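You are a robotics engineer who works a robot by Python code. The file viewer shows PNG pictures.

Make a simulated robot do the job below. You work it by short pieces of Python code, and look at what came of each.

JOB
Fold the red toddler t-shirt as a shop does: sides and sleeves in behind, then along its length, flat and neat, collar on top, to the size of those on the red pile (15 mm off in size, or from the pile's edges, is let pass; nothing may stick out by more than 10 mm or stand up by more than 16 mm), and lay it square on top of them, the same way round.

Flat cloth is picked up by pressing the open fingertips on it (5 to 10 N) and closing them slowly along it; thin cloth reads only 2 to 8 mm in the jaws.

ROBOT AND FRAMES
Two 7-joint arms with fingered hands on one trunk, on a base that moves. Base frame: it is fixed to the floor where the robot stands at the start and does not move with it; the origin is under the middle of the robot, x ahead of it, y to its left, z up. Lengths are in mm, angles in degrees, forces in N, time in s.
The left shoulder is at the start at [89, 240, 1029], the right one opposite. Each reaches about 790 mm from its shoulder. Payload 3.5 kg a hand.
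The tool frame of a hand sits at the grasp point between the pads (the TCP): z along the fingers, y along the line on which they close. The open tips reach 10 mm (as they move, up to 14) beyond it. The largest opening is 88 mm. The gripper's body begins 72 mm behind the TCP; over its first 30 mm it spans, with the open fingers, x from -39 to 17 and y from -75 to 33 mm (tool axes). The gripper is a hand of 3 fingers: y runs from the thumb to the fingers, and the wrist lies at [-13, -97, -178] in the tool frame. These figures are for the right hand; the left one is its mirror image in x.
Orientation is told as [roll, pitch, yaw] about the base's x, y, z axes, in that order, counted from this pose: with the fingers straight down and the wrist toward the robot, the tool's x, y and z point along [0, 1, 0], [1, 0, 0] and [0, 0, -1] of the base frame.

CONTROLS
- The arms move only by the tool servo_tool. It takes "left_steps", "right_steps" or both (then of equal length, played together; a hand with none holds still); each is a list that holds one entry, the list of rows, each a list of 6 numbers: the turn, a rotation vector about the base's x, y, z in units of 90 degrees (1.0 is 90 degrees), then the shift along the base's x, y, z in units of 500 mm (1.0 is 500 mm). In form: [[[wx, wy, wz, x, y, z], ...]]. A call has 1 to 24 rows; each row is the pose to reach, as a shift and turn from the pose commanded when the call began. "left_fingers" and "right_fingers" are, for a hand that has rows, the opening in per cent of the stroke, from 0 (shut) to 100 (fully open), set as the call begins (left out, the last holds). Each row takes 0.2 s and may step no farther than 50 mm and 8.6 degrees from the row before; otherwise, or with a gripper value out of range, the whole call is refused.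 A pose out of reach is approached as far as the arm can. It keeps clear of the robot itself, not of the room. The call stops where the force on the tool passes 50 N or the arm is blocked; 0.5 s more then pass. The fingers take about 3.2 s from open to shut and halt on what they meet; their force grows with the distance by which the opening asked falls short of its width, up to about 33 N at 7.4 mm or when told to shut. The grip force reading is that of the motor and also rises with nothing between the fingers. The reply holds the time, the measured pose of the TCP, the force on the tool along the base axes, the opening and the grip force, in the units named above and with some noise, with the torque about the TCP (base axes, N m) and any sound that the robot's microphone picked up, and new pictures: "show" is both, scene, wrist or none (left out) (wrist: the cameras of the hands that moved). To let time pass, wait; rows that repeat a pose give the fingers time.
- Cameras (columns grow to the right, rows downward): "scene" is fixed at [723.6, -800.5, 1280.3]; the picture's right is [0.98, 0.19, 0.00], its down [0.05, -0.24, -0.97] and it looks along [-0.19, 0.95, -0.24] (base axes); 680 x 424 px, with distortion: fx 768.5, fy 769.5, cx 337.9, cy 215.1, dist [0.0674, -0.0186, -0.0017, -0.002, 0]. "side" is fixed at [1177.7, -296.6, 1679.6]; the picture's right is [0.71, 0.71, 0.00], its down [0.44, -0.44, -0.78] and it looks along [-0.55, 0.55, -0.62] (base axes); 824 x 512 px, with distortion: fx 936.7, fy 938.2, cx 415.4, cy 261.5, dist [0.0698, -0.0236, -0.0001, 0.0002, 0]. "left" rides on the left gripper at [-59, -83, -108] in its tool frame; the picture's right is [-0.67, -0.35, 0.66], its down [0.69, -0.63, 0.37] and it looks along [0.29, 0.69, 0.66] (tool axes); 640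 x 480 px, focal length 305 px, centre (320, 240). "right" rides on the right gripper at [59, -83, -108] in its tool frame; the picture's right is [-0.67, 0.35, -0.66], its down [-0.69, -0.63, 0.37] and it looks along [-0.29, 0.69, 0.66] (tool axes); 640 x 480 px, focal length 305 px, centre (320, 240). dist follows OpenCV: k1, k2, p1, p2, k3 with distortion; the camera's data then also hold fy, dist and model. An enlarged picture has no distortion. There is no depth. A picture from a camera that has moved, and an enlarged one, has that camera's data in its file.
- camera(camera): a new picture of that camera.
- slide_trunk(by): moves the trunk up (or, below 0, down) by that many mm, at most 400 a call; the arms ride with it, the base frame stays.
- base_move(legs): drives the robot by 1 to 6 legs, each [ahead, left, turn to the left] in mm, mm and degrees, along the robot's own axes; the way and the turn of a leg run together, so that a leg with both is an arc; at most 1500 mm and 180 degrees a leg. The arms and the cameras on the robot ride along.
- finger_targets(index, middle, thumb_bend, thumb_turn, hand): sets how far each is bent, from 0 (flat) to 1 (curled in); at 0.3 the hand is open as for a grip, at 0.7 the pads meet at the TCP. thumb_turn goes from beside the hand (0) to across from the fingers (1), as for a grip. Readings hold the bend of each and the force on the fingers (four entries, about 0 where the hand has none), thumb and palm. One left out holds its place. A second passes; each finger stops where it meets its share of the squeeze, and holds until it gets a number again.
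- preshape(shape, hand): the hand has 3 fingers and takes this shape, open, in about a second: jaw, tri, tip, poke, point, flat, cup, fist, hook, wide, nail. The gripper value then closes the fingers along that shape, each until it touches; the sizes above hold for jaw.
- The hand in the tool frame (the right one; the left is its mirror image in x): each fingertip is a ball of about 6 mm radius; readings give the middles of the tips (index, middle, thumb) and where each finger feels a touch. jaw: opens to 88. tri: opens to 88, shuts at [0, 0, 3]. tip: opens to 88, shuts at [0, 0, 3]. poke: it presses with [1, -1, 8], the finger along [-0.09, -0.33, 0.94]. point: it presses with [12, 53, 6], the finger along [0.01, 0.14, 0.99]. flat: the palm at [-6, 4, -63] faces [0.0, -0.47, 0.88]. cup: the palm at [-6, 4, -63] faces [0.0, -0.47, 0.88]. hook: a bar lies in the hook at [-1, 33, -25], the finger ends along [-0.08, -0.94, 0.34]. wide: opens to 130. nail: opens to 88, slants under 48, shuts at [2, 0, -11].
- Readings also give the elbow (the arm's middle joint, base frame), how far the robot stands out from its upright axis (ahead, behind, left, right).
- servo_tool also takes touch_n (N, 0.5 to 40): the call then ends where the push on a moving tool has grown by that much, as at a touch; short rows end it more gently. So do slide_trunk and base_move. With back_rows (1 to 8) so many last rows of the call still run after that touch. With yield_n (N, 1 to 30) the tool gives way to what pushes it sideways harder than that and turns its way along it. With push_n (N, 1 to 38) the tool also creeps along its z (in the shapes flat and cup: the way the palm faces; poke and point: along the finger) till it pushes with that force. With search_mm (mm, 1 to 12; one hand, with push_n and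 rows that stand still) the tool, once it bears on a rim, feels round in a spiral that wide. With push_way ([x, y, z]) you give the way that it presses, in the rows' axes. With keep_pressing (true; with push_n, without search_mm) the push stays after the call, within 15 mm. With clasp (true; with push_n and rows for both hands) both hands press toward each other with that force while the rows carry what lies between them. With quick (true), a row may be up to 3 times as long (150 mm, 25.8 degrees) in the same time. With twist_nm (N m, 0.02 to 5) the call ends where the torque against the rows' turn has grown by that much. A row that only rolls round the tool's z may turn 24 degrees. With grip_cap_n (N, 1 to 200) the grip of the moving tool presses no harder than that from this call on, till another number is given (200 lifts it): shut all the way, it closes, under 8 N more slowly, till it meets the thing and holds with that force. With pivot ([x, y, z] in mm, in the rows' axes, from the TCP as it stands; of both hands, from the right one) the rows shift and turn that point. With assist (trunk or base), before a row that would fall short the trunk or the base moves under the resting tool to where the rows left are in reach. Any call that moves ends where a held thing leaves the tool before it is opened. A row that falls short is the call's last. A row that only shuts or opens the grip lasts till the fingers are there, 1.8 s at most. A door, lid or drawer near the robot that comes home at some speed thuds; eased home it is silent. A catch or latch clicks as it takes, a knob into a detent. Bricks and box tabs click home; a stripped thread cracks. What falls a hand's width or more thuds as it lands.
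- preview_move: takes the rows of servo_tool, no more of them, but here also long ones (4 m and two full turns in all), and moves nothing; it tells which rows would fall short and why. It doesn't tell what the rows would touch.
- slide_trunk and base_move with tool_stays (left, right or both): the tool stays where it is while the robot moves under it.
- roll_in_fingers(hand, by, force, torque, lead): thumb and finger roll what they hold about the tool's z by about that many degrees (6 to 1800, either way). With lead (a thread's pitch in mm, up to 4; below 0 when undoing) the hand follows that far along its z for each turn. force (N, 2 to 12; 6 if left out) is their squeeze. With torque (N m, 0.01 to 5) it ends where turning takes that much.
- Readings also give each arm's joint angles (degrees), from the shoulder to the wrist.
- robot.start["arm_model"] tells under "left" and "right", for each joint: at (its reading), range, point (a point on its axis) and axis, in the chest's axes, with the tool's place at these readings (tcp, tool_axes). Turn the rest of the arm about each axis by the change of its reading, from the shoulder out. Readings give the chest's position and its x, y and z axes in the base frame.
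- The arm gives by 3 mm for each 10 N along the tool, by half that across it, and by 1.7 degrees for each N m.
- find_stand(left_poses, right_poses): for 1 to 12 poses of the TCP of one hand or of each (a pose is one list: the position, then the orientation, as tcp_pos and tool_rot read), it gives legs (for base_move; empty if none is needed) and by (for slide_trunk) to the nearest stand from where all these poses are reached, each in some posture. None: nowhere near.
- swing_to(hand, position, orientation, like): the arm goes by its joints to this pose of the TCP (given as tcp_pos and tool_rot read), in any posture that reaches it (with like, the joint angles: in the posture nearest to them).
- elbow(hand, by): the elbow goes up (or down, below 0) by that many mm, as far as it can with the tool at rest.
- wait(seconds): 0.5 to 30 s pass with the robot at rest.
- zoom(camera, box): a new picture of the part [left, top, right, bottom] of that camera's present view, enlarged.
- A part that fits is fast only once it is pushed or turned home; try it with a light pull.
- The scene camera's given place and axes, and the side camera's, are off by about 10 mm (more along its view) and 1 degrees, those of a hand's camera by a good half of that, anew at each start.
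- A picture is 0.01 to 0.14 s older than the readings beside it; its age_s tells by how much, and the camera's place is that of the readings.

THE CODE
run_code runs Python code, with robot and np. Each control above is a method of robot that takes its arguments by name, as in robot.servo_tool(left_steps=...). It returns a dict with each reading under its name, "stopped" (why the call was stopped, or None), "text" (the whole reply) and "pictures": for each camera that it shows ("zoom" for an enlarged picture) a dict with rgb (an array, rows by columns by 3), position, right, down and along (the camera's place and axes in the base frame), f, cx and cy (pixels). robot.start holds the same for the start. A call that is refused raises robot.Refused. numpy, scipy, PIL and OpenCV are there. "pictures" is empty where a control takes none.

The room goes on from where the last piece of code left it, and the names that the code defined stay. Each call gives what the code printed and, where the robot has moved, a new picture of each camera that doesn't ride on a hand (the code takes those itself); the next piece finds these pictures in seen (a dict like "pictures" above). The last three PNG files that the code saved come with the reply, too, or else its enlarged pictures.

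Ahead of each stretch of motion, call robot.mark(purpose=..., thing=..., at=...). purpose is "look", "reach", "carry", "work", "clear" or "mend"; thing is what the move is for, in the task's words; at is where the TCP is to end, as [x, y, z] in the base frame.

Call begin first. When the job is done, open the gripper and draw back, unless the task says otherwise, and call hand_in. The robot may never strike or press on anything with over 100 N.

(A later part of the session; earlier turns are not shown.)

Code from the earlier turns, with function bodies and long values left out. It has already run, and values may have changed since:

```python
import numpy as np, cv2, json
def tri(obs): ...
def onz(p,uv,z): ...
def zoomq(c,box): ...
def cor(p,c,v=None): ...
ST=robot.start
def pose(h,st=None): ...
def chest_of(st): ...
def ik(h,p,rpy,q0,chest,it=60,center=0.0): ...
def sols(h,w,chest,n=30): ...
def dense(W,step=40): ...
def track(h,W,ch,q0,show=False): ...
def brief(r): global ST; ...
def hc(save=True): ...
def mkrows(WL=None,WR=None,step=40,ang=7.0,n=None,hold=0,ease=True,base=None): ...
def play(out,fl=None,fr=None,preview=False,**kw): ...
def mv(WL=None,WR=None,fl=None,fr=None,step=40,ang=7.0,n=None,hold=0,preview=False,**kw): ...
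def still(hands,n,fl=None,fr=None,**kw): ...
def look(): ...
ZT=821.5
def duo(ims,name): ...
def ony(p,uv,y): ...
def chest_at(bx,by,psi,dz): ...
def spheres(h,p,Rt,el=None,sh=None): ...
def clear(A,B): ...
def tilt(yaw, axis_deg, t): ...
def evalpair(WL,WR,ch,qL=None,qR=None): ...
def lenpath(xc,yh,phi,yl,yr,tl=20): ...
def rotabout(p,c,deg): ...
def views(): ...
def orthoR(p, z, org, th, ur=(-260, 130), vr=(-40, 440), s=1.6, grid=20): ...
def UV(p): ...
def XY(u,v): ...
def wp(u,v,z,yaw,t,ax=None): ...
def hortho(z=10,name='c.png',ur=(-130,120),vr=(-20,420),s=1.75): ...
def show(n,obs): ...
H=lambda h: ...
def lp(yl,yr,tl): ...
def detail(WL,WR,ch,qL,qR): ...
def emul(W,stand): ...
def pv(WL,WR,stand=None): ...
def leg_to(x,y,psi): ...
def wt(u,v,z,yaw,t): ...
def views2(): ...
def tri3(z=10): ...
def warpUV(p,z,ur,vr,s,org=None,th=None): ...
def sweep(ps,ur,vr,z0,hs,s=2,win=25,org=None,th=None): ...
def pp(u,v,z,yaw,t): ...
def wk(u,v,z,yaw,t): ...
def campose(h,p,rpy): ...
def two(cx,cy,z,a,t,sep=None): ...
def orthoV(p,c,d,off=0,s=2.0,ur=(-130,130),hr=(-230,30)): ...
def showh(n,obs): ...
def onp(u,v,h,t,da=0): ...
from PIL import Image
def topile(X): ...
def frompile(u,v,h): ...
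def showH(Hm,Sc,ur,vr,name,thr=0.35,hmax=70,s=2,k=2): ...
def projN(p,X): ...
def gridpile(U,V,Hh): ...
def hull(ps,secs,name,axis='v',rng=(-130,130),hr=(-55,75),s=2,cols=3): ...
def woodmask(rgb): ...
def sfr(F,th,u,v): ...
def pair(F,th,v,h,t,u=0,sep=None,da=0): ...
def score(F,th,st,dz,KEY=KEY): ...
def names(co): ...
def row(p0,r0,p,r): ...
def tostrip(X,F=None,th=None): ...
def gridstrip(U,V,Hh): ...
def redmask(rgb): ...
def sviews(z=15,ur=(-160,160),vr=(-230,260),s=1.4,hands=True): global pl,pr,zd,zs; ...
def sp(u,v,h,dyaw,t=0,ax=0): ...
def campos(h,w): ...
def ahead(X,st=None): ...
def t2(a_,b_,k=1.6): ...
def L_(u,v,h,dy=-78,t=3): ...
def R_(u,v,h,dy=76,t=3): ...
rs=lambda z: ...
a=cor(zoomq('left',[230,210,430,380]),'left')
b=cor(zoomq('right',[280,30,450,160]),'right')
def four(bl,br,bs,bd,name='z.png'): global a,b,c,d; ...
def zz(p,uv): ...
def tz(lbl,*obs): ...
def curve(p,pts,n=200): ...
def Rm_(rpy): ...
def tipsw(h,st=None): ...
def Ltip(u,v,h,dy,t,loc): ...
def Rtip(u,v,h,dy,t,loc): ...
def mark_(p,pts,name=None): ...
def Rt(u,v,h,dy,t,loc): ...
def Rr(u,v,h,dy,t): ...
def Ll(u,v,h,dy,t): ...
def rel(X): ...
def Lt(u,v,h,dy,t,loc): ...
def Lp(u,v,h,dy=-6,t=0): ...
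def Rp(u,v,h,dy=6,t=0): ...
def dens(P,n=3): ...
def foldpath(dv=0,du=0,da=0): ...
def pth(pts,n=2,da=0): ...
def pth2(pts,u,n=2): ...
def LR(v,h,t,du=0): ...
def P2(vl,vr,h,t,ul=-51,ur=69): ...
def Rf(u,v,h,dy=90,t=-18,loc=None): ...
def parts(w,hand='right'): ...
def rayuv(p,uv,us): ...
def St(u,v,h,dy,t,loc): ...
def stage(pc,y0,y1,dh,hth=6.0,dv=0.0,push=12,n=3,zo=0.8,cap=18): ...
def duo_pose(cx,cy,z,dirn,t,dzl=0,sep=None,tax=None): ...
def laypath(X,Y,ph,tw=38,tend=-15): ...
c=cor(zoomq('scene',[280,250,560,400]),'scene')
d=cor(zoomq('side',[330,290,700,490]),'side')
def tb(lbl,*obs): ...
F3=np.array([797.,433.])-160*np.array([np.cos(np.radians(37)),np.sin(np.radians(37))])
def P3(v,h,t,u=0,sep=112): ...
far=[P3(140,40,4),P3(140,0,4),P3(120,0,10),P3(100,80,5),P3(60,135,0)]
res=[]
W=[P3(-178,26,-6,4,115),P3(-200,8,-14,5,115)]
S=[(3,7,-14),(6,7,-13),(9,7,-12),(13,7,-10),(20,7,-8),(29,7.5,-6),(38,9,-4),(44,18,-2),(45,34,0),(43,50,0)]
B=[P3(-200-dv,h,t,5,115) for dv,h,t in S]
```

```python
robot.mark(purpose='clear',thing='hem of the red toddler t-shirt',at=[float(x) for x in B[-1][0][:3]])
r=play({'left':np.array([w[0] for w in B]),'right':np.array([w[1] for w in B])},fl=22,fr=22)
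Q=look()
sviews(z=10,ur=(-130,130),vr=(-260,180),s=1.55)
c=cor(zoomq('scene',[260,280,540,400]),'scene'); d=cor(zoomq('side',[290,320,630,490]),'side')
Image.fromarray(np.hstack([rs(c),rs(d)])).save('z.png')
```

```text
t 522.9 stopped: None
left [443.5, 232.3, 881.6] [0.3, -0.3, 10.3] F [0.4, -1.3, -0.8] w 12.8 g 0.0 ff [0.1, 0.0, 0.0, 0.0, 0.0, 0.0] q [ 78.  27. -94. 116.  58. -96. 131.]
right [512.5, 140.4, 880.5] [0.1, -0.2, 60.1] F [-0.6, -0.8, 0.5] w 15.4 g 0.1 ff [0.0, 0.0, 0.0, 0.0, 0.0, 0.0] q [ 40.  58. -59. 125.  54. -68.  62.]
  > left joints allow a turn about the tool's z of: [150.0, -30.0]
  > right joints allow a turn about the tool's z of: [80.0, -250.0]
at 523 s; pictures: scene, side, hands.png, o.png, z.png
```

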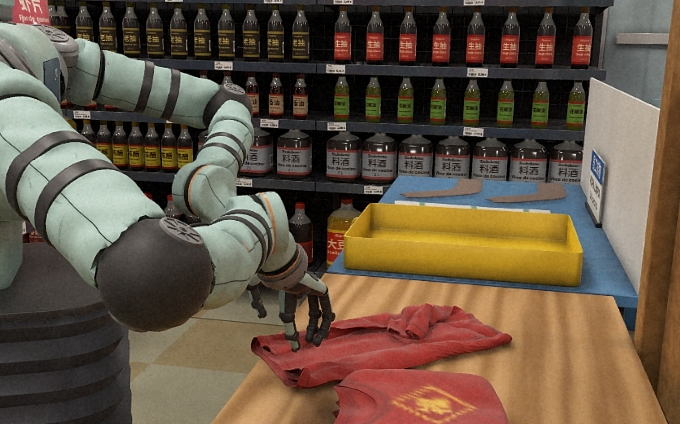

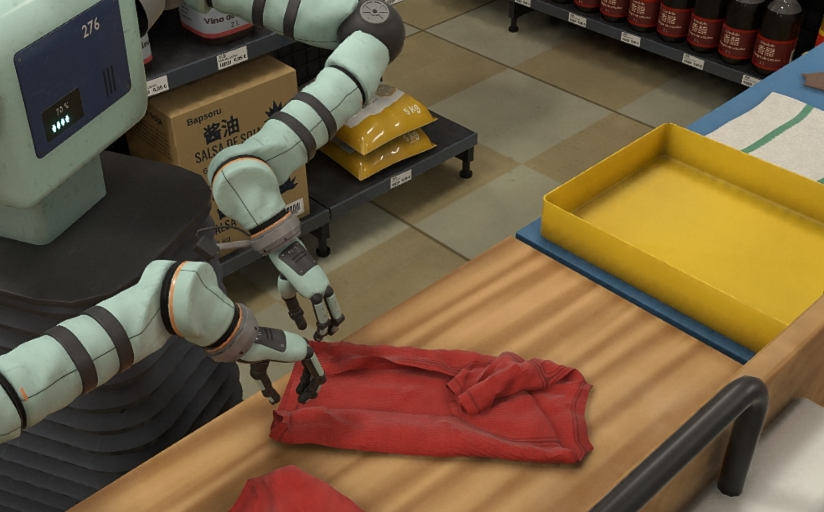

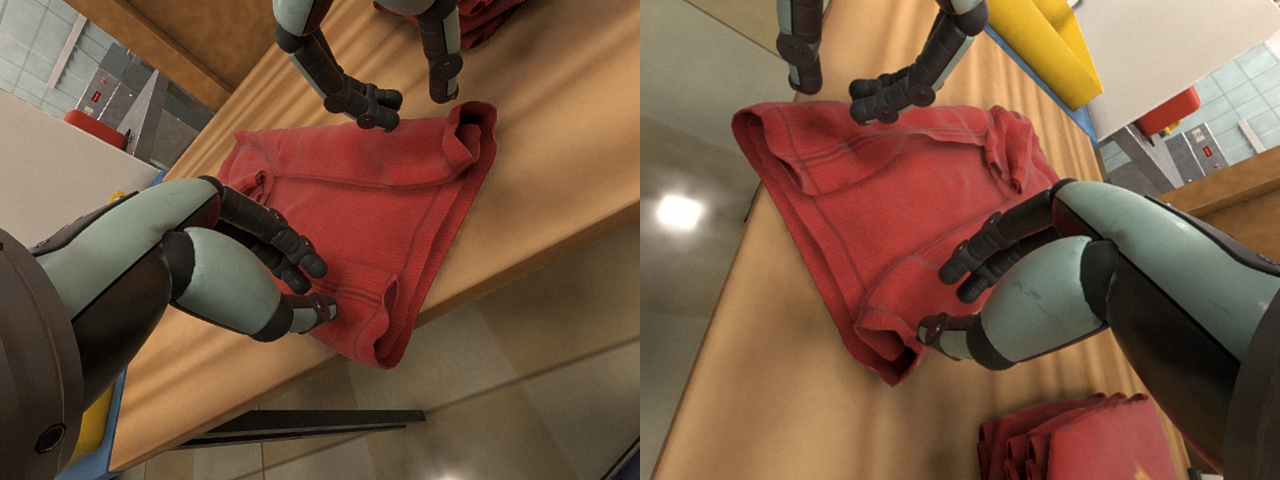

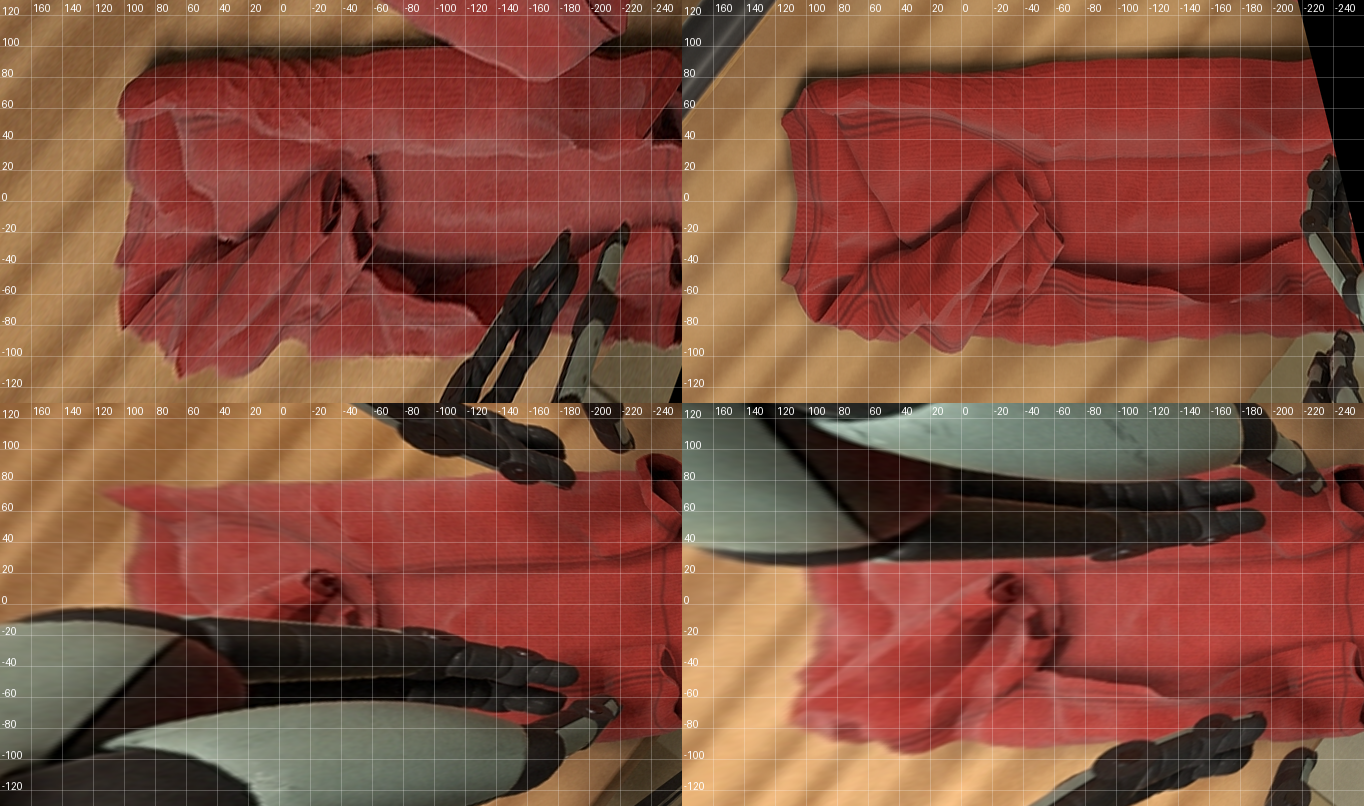

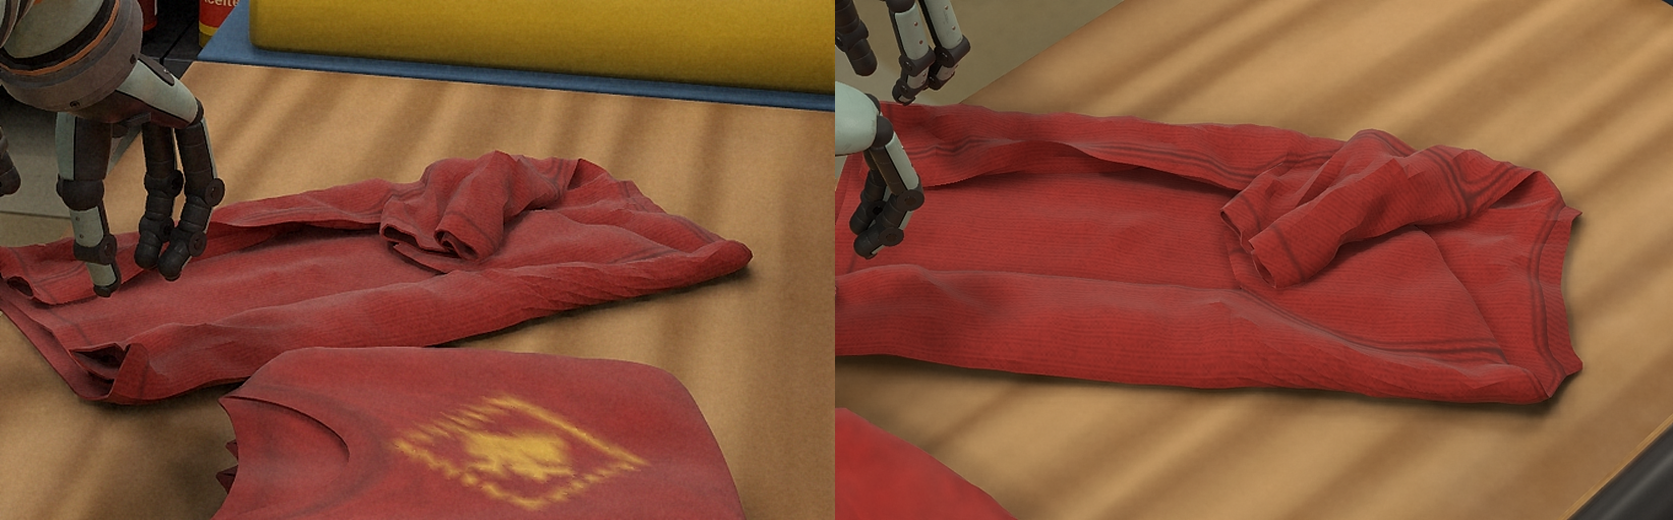

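```python
robot.mark(purpose='reach',thing='shoulders of the red toddler t-shirt',at=[float(x) for x in P3(100,40,4)[0][:3]])
r=robot.base_move(legs=[leg_to(192,232,22)]);brief(r)
print(ST['robot x, y, heading'],tostrip(pose('left')[0]),tostrip(pose('right')[0]))
Q=look()
sviews(z=15,ur=(-130,130),vr=(-130,150),s=2.2)
```

```text
t 525.2 stopped: None
left [550.3, 353.8, 881.5] [0.2, -0.1, 7.5] F [0.0, -0.5, 1.1] w 20.8 g 0.1 ff [0.0, 0.1, 0.0, 0.0, 0.0, 0.1] q [ 78.  28. -94. 116.  58. -96. 131.]
right [614.7, 258.2, 880.3] [0.1, -0.2, 57.2] F [0.7, 0.9, 1.6] w 18.6 g 0.0 ff [0.0, 0.0, 0.0, 0.0, 0.0, 0.0] q [ 40.  58. -59. 125.  53. -68.  62.]
[189.8, 234.0, 22.2] [-85.2 -84.7  60. ] [ 29.9 -90.8  58.8]
at 525 s; pictures: scene, side, tips.png, hands.png, o.png
```

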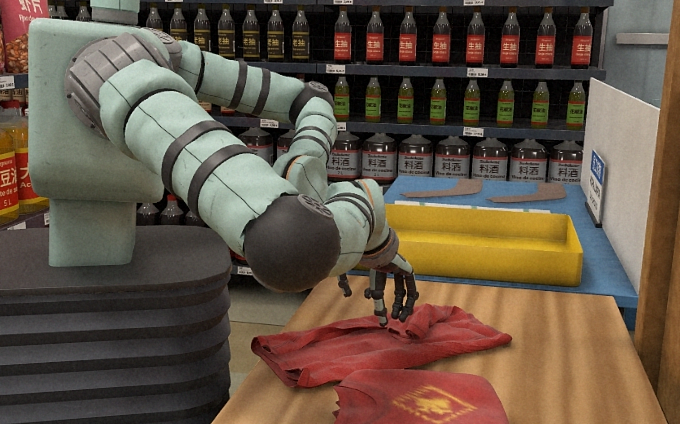

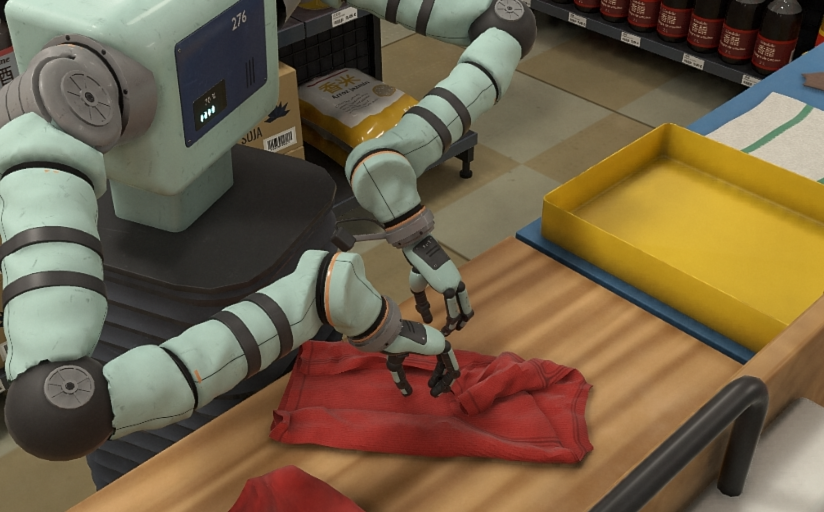

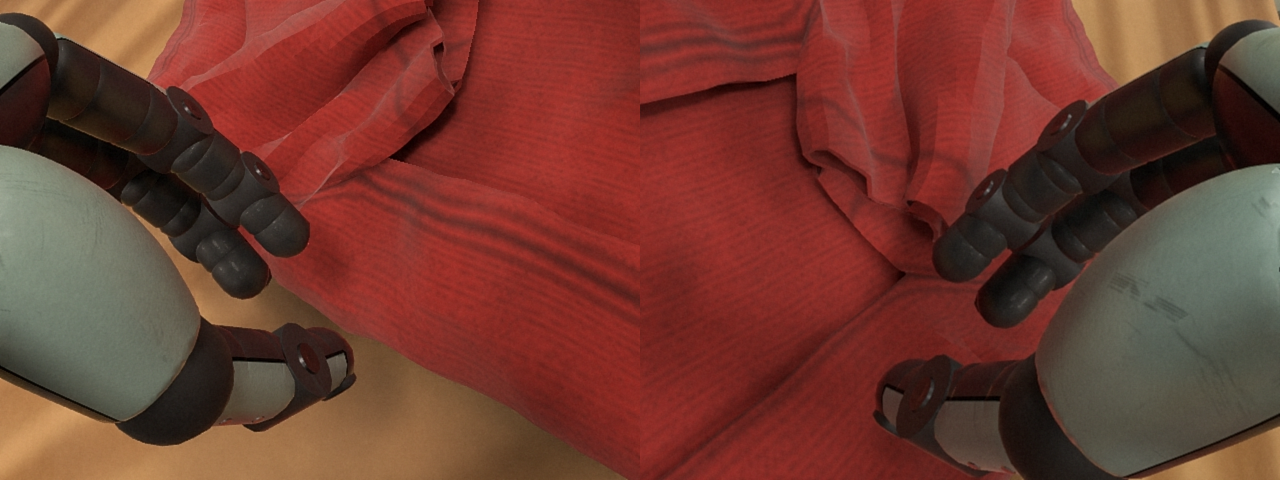

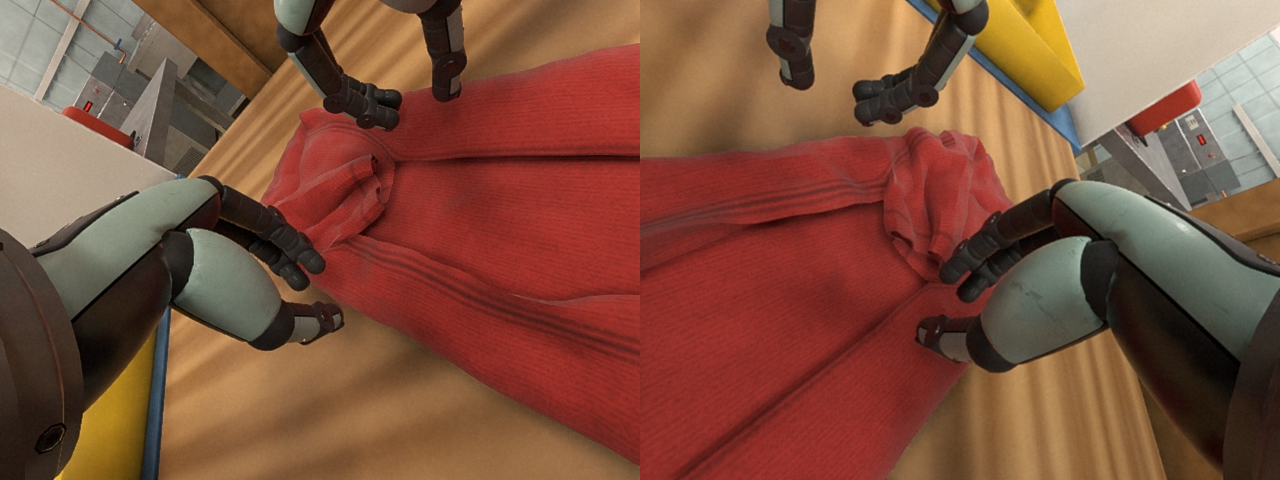

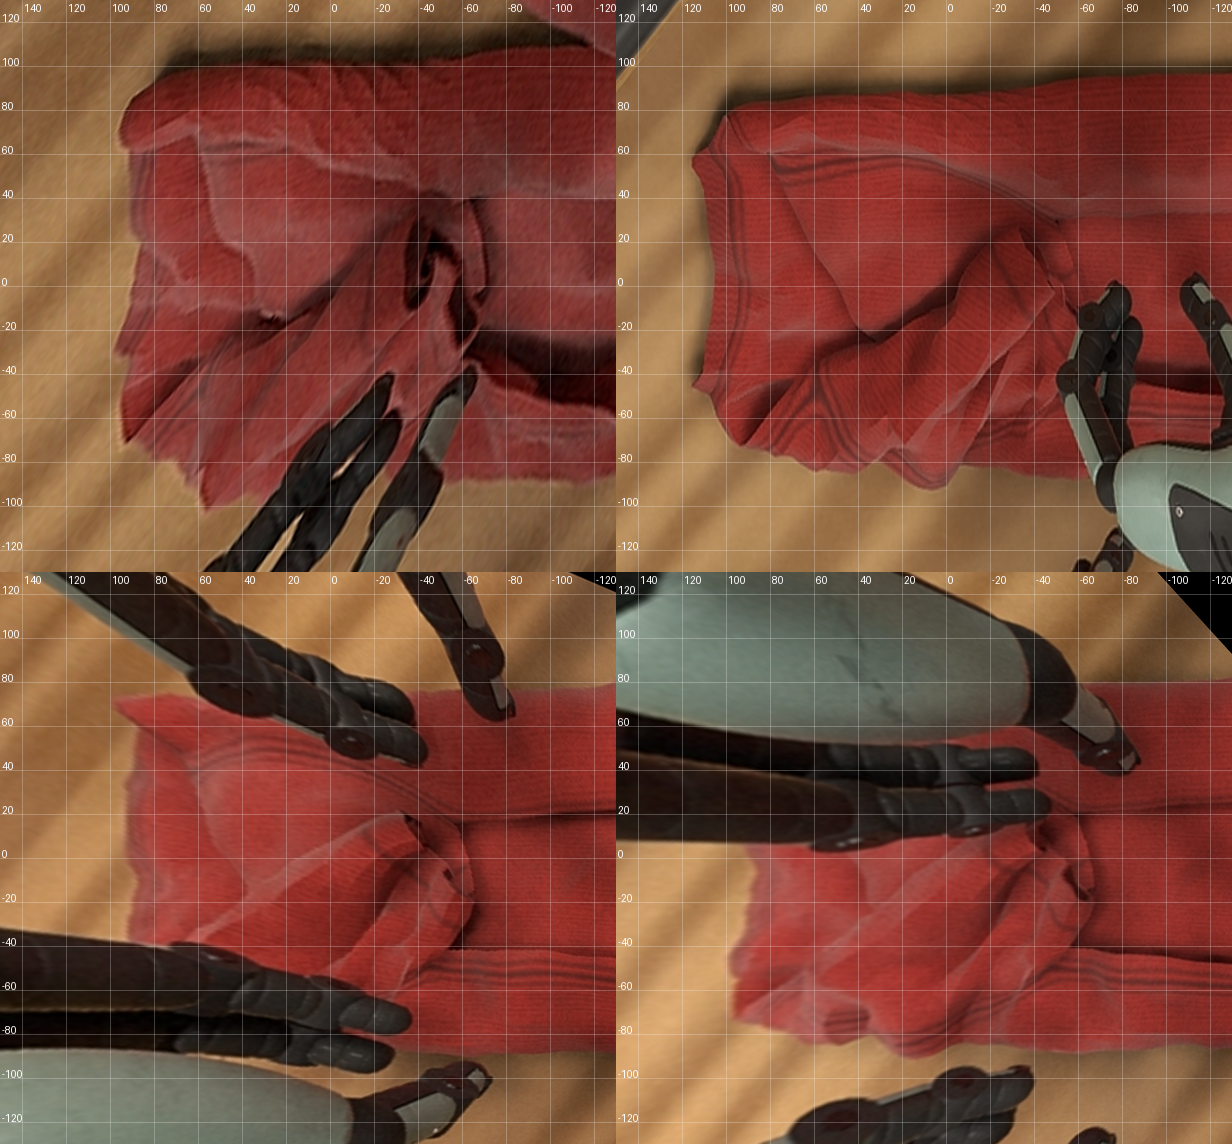

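```python
four([280,120,440,260],[220,120,360,300],[385,290,475,350],[430,335,570,430])
```

```text
at 525 s; pictures: z.png
```

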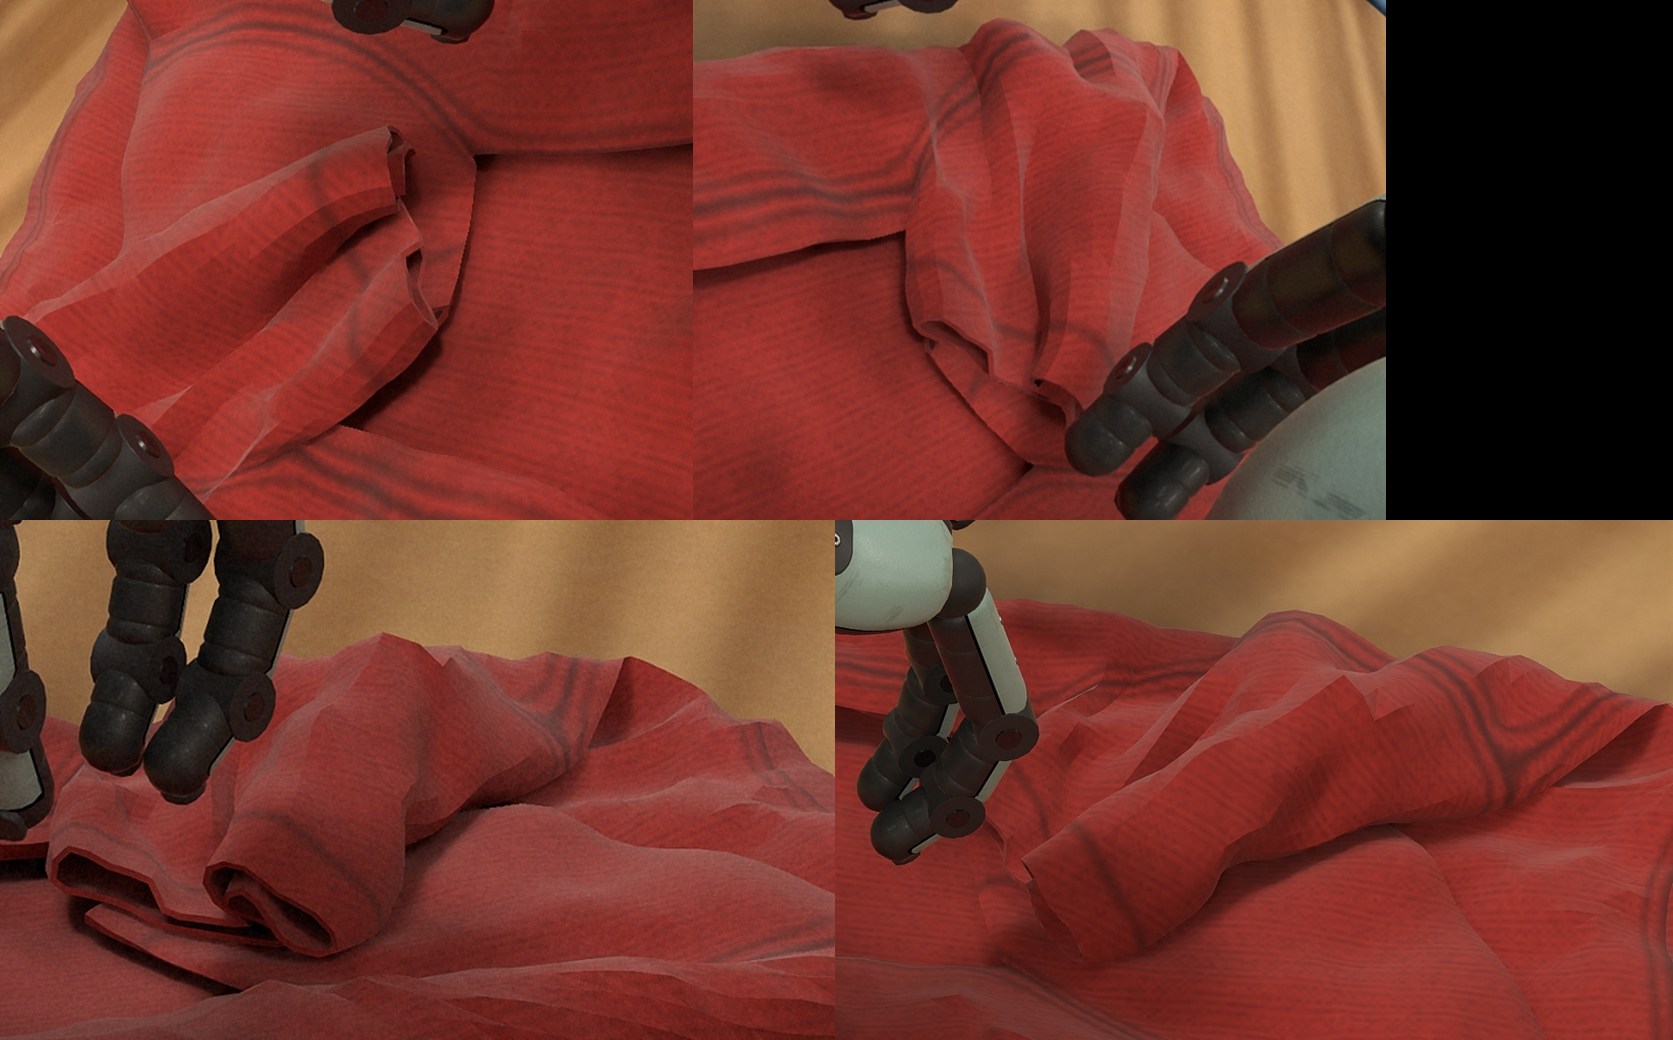

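```python
tz('cuff corner',(a,(390,127)),(c,(335,432)),(d,(1081-835,440)))
tz('cuff ridge',(a,(394,205)),(b,(1040-693,380)),(c,(218,337)),(d,(1023-835,340)))
tz('cuff low corner',(a,(437,325)),(b,(927-693,335)),(c,(50,355)))
tz('crest',(c,(383,113)),(d,(1343-835,155)))
tz('armhole hump',(b,(997-693,20)),(d,(1285-835,91)))
tz('L shoulder',(c,(630,136)),(d,(1668-835,184)))
tz('R sleeve top cross',(c,(490,285)),(d,(1395-835,304)))
```

```text
cuff corner [ 22.7 -32.2  11.4] [2.3, 1.7, 0.8]
cuff ridge [  3.1 -47.3  20.8] [2.0, 1.5, 2.5, 0.9]
cuff low corner [-18.  -65.8  14.9] [1.2, 1.6, 1.1]
crest [-46.3  19.3  38.7] [0.5, 0.5]
armhole hump [-85.6   4.2  21.4] [0.7, 0.7]
L shoulder [-72.6  94.4  14.1] [0.3, 0.3]
R sleeve top cross [-30.6  33.9   8.1] [0.8, 0.8]
at 525 s; pictures: none, as the robot has not moved
```

```python
WR=[Rp(8,-40,42,30,0),Rp(-1,-17,30,36,0),Rp(-1,-16,7.5,36,0)]
WL=[sp(-105,-30,56,-34,0),sp(-112,10,56,-38,0),sp(-112,30,56,-38,0)]
detail(WL+[WL[-1]],WR+[Rp(25,3,7.5,36,0)],chest_of(ST),ST['left_joint angles'],ST['right_joint angles'])
robot.mark(purpose='mend',thing='left sleeve of the red toddler t-shirt (draw flat)',at=[float(x) for x in Rp(25,3,7.5,36,0)[:3]])
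r=mv(WL,WR,fr=0,step=18,ang=4)
r=mv(None,[Rp(24,2,7.5,36,0)],n=5)
Q=look()
print(tipsw('right').tolist())
c=cor(zoomq('scene',[370,280,530,365]),'scene'); d=cor(zoomq('side',[420,330,620,470]),'side')
Image.fromarray(np.hstack([rs(c),rs(d)])).save('z.png')
```

```text
[582. 403. 888.] [ 79.  37. -94. 113.  54. -79. 114.] 0 31 [344. 321. -17.] | [ 49.  51. -63. 111.  62. -60.  44.] 0 33 | 41
[610. 432. 888.] [ 80.  40. -94. 108.  53. -66. 101.] 0 36 [340. 336.  -7.] | [ 52.  48. -65. 103.  67. -54.  32.] 0 41 | 42
[626. 444. 888.] [ 80.  40. -94. 104.  54. -63.  97.] 0 40 [340. 336.  -4.] | [ 51.  46. -66. 100.  65. -52.  30.] 0 44 | 58
[626. 444. 888.] [ 80.  40. -94. 104.  54. -63.  97.] 0 40 [340. 336.  -4.] | [ 52.  47. -66.  95.  71. -48.  21.] 0 49 | 73
t 527.5 stopped: None
left [625.5, 444.1, 888.1] [-0.1, 0.0, -0.9] F [0.7, -1.6, 0.5] w 20.8 g 0.1 ff [0.0, 0.0, 0.0, 0.0, 0.1, 0.0] q [ 80.  40. -94. 104.  54. -64.  98.]
right [655.5, 327.9, 838.4] [0.2, 0.1, 72.8] F [1.2, 1.1, 2.0] w 0.0 g 20.4 ff [0.0, 0.0, 0.0, 0.1, 0.0, 0.1] q [ 50.  46. -65. 101.  65. -53.  30.]
  > left joints allow a turn about the tool's z of: [30.0, -60.0]
  > right joints allow a turn about the tool's z of: [80.0, -180.0]
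t 529.1 stopped: None
left [625.4, 444.0, 887.6] [-0.1, 0.0, -0.8] F [0.5, -0.9, 0.8] w 20.8 g 0.0 ff [0.0, 0.1, 0.0, 0.0, 0.1, 0.0] q [ 80.  40. -94. 104.  54. -64.  98.]
right [685.3, 318.9, 838.2] [-0.2, -0.1, 73.3] F [0.6, 1.2, 0.5] w 0.0 g 19.8 ff [0.0, 0.0, 0.0, 0.0, 0.1, 0.1] q [ 51.  47. -65.  96.  71. -49.  21.]
  > right joints allow a turn about the tool's z of: [120.0, -210.0]
[[19.8, -2.0, 15.3], [34.9, 2.4, 18.8], [20.1, 11.0, 18.6]]
at 530 s; pictures: scene, side, tips.png, hands.png, z.png
```

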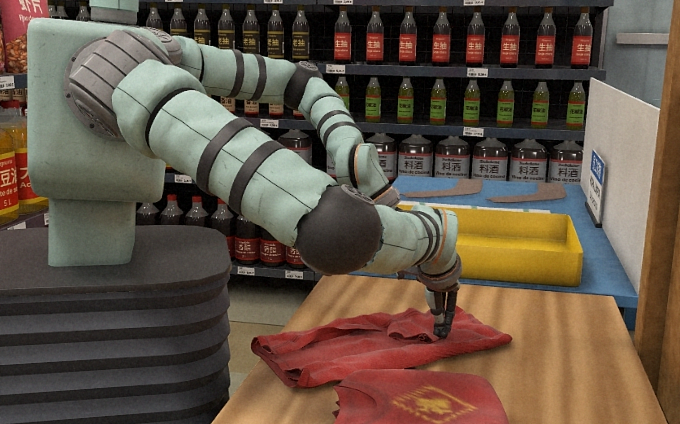

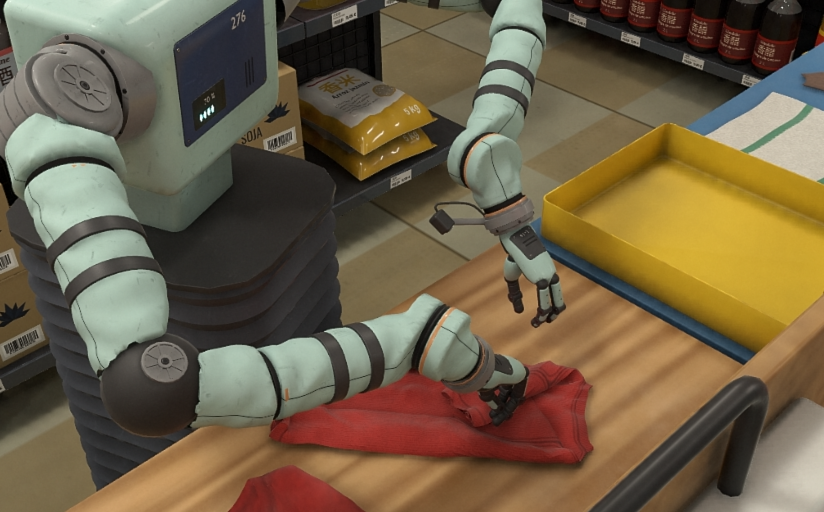

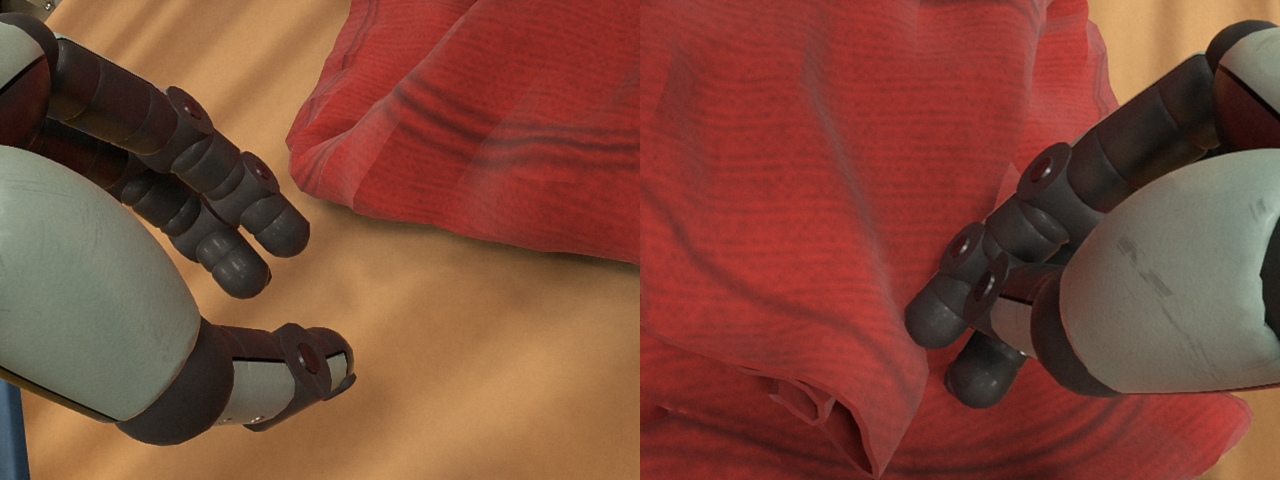

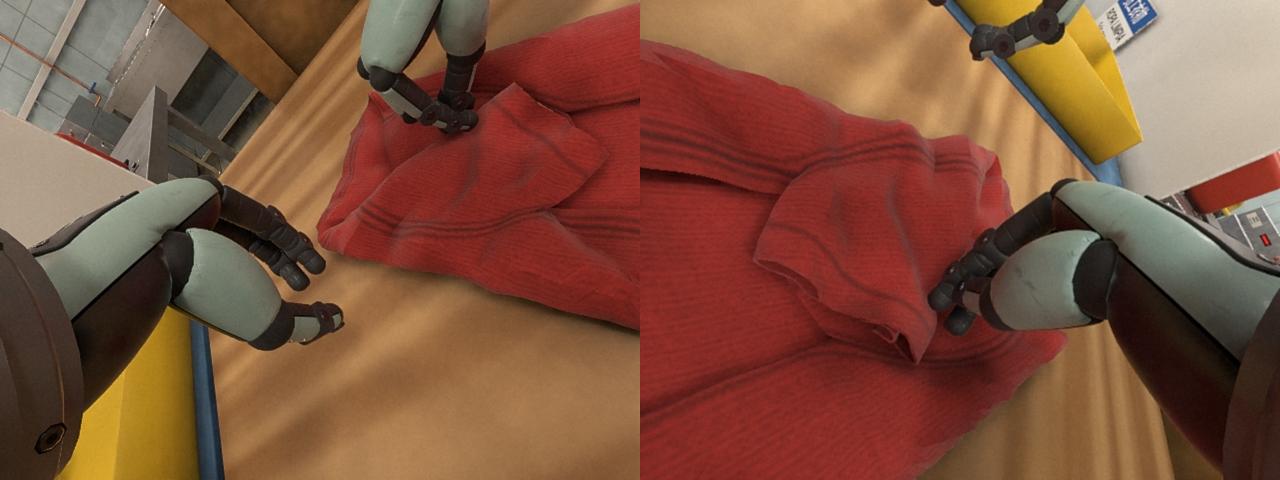

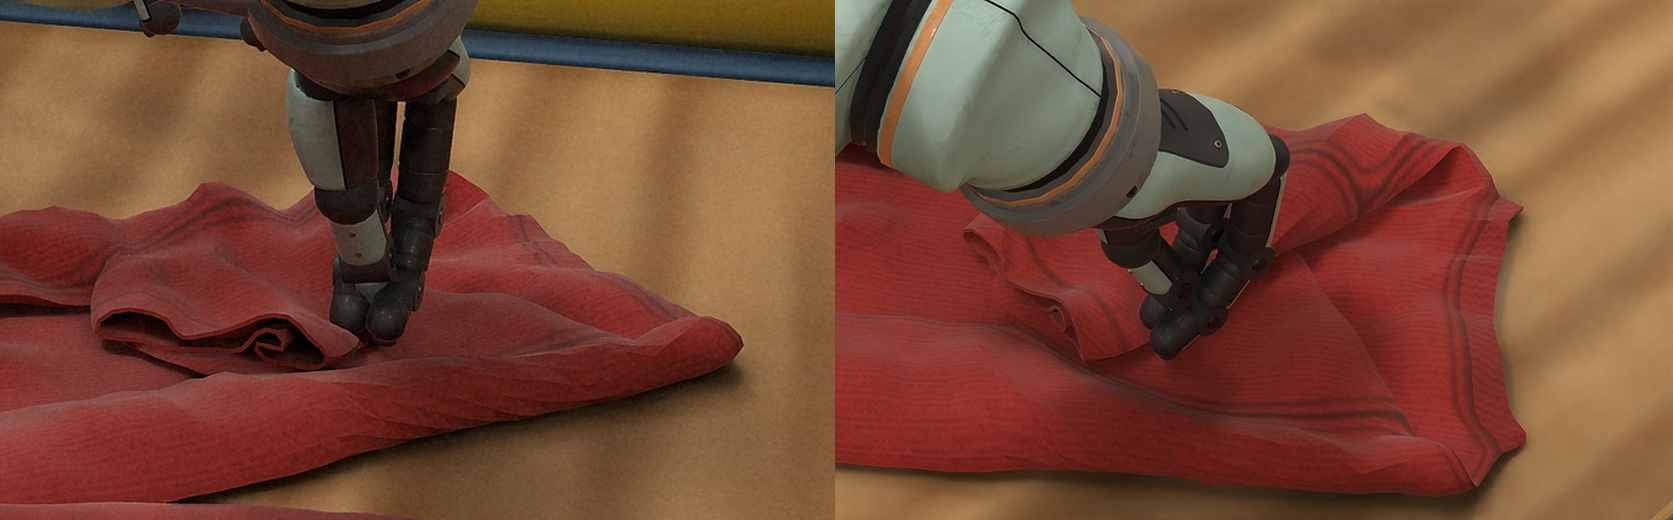

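```python
lo=[0,-30.5,2.4]
pl_=St(-60,70,40,-25,3,lo); pr_=St(64,70,40,21,3,lo)
WL=[sp(-100,50,54,-35,0),pl_]; WR=[Rp(32,18,34,32,0),pr_]
detail(WL,WR,chest_of(ST),ST['left_joint angles'],ST['right_joint angles'])
robot.mark(purpose='reach',thing='shoulders of the red toddler t-shirt',at=[float(x) for x in St(-60,70,3,-25,3,lo)[:3]])
r=mv([sp(-110,33,56,-38,0)]+WL,[Rp(25,4,22,36,0)]+WR,fl=54,fr=54,n=12)
Q=look()
print(tipsw('left').tolist(),tipsw('right').tolist())
sviews(z=8,ur=(-120,120),vr=(0,160),s=3.0)
```

```text
[649. 447. 886.] [ 80.  37. -93.  98.  56. -62.  96.] 0 46 [344. 322.  -8.] | [ 54.  48. -64.  95.  72. -52.  27.] 0 49 | 64
[719. 433. 868.] [ 82.  23. -92.  72.  66. -61.  92.] 0 46 [355. 249. -24.] | [ 62.  37. -64.  72.  79. -55.  26.] 0 60 | 2
t 533.2 stopped: None
left [718.7, 432.3, 868.1] [-1.0, 2.6, 11.8] F [-0.5, -1.0, 1.1] w 46.1 g 0.1 ff [0.0, 0.0, 0.0, 0.0, 0.0, 0.1] q [ 82.  23. -92.  74.  66. -62.  93.]
right [779.7, 352.9, 868.2] [1.0, 3.1, 58.0] F [-0.2, 0.8, 0.9] w 46.1 g 0.1 ff [0.0, 0.0, 0.0, 0.1, 0.0, 0.0] q [ 62.  38. -63.  73.  78. -56.  27.]
  > left joints allow a turn about the tool's z of: [30.0, -60.0]
  > right joints allow a turn about the tool's z of: [60.0, -50.0]
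[[-29.9, 120.7, 42.1], [-42.2, 126.7, 42.0], [-59.6, 69.2, 45.4]] [[38.0, 123.7, 42.3], [51.2, 128.3, 42.1], [64.3, 69.8, 46.9]]
at 533 s; pictures: scene, side, tips.png, hands.png, o.png
```

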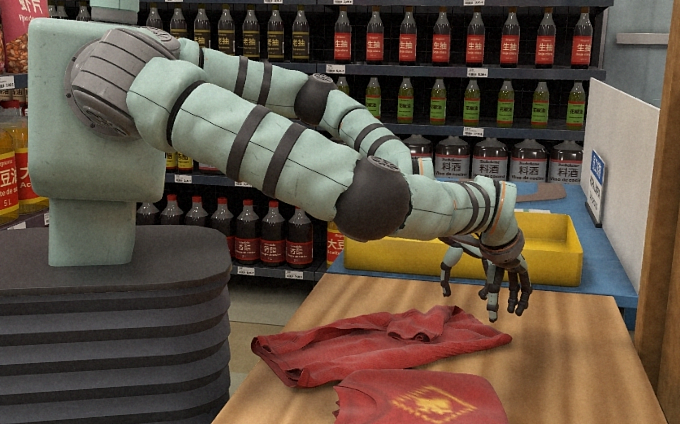

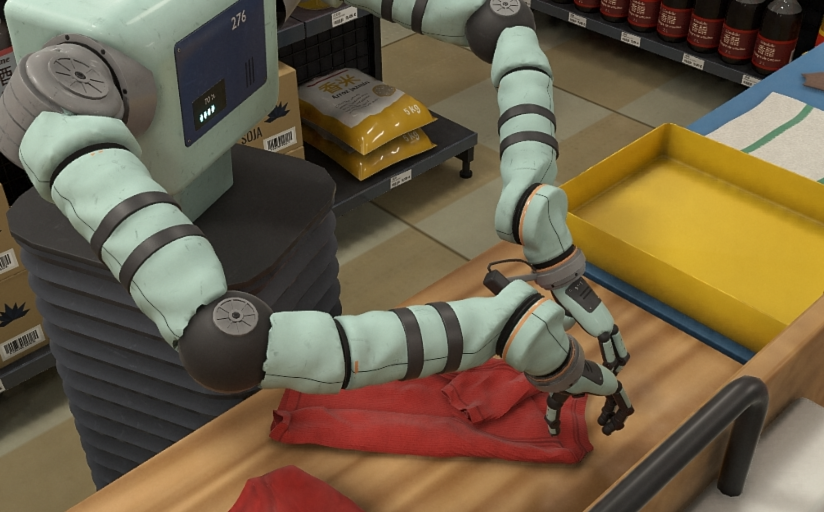

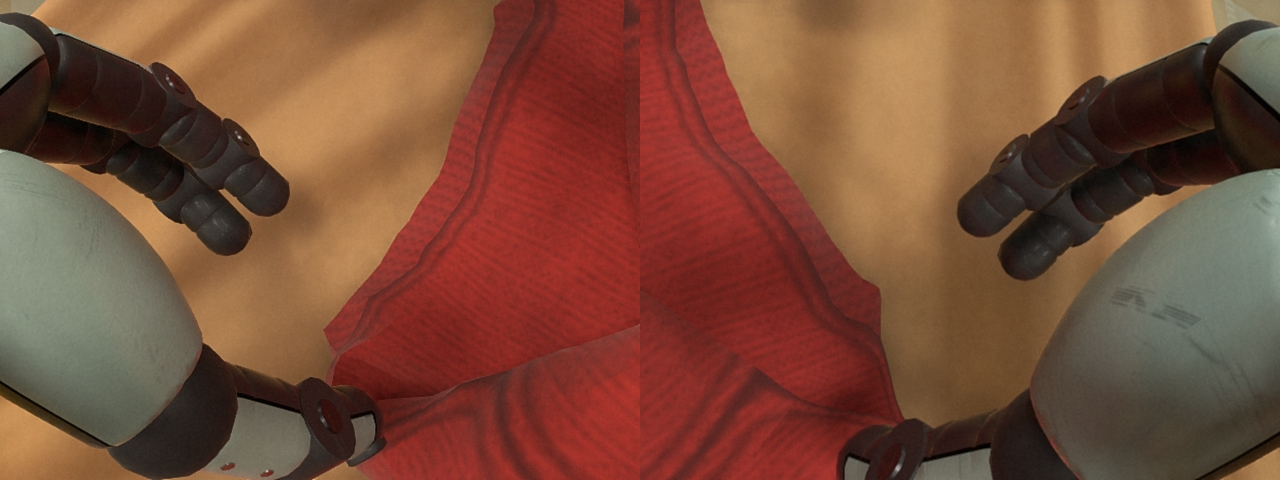

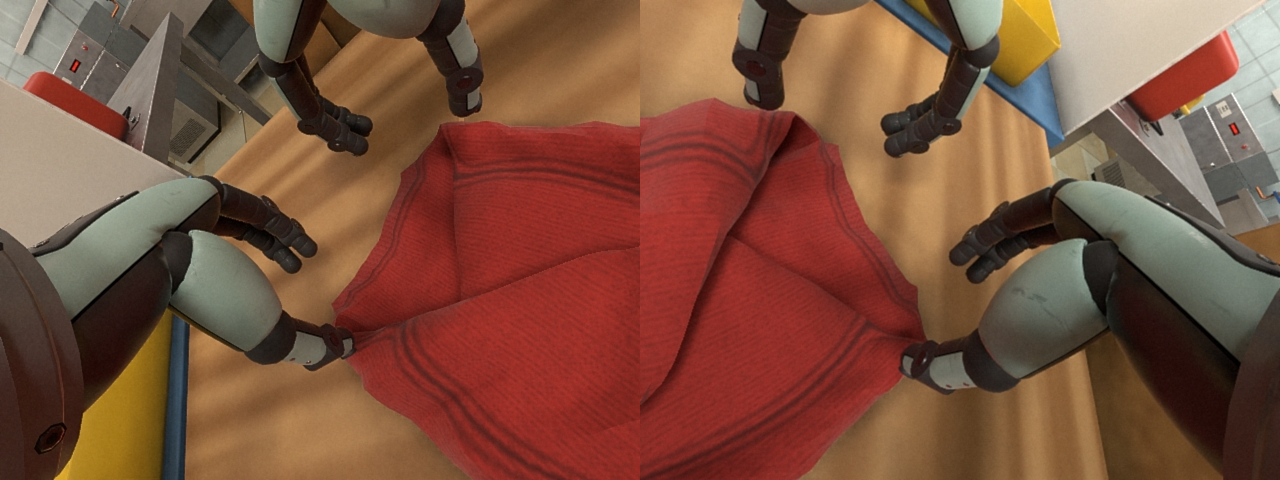

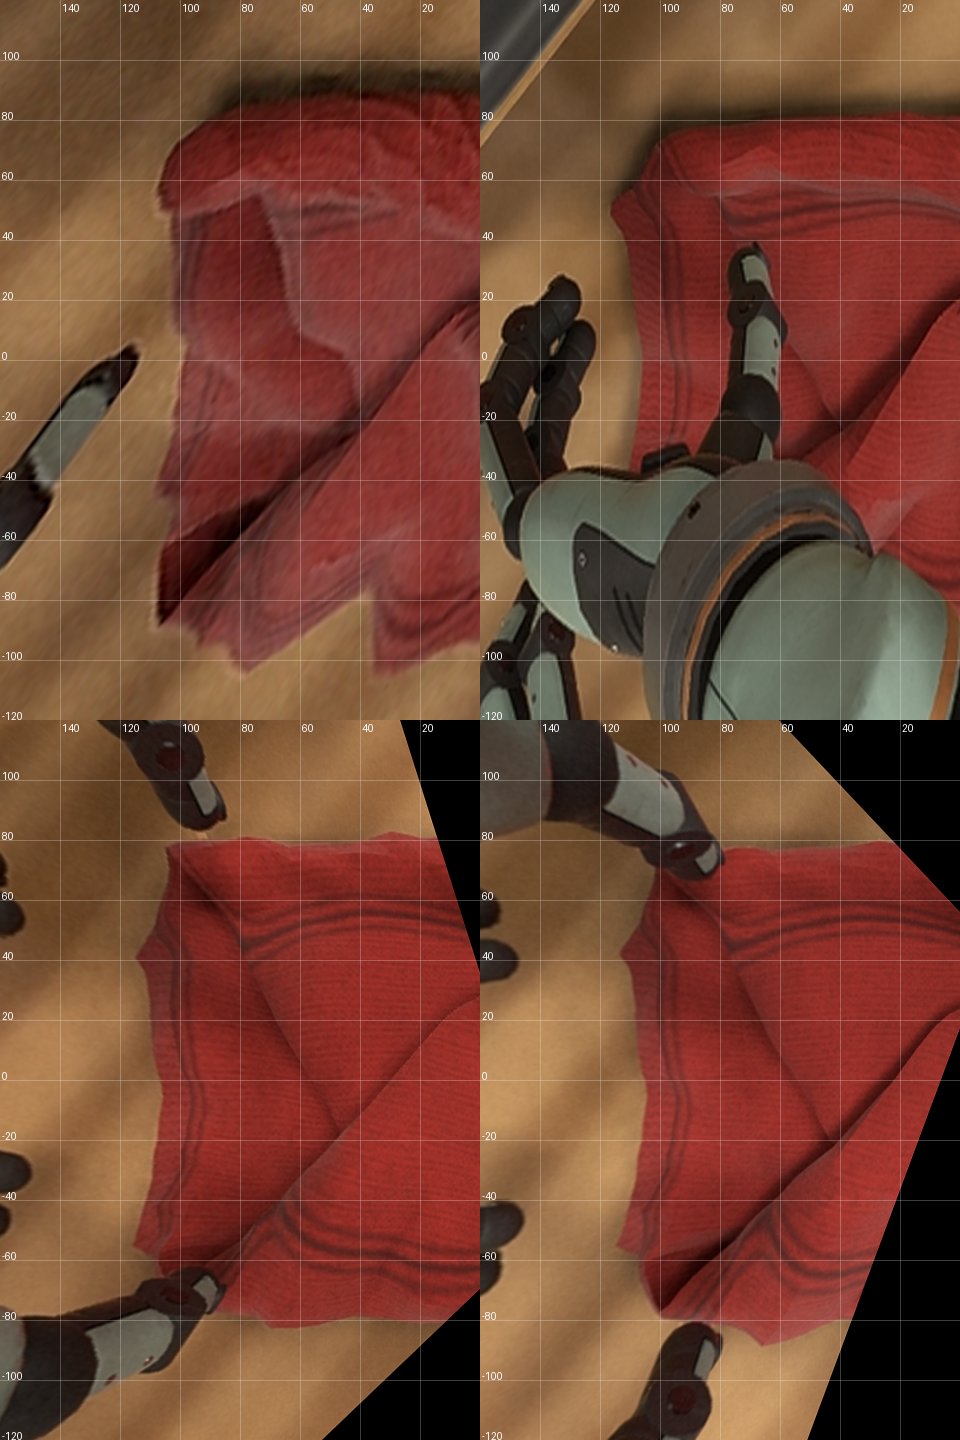

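```python
lo=[0,-29.5,2.6]
WL=[St(-63,69,16,-27,2.6,lo),St(-63,69,1.6,-27,2.6,lo)]; WR=[St(61,70,16,23,2.2,lo),St(61,70,1.6,23,2.2,lo)]
detail(WL,WR,chest_of(ST),ST['left_joint angles'],ST['right_joint angles'])
r=mv(WL,WR,step=10,ang=3,hold=1)
Q=look()
print(tipsw('left').tolist(),tipsw('right').tolist())
```

```text
[716. 434. 845.] [ 79.  22. -93.  71.  63. -57.  91.] 0 45 [353. 249. -39.] | [ 60.  36. -63.  69.  77. -51.  21.] 0 59 | 9
[716. 434. 831.] [ 78.  21. -93.  68.  61. -55.  90.] 0 44 [351. 245. -48.] | [ 59.  34. -64.  67.  77. -50.  19.] 0 57 | 9
t 534.6 stopped: None
left [715.7, 434.0, 832.1] [-1.3, 2.3, 10.1] F [0.3, -1.4, 3.7] w 46.4 g 0.0 ff [0.1, 0.0, 0.0, 0.1, 0.0, 0.1] q [ 78.  21. -93.  69.  61. -56.  91.]
right [776.6, 355.8, 831.8] [1.0, 1.7, 59.8] F [0.9, 1.0, 4.4] w 46.4 g 0.1 ff [0.0, 0.0, 0.0, 0.0, 0.0, 0.0] q [ 59.  35. -63.  68.  76. -50.  20.]
  > left joints allow a turn about the tool's z of: [20.0, -60.0]
  > right joints allow a turn about the tool's z of: [70.0, -50.0]
[[-32.4, 118.9, 6.3], [-44.4, 125.2, 6.1], [-63.6, 68.2, 9.2]] [[33.0, 122.6, 6.6], [46.0, 127.6, 6.4], [61.0, 68.9, 9.9]]
at 535 s; pictures: scene, side, tips.png, hands.png
```

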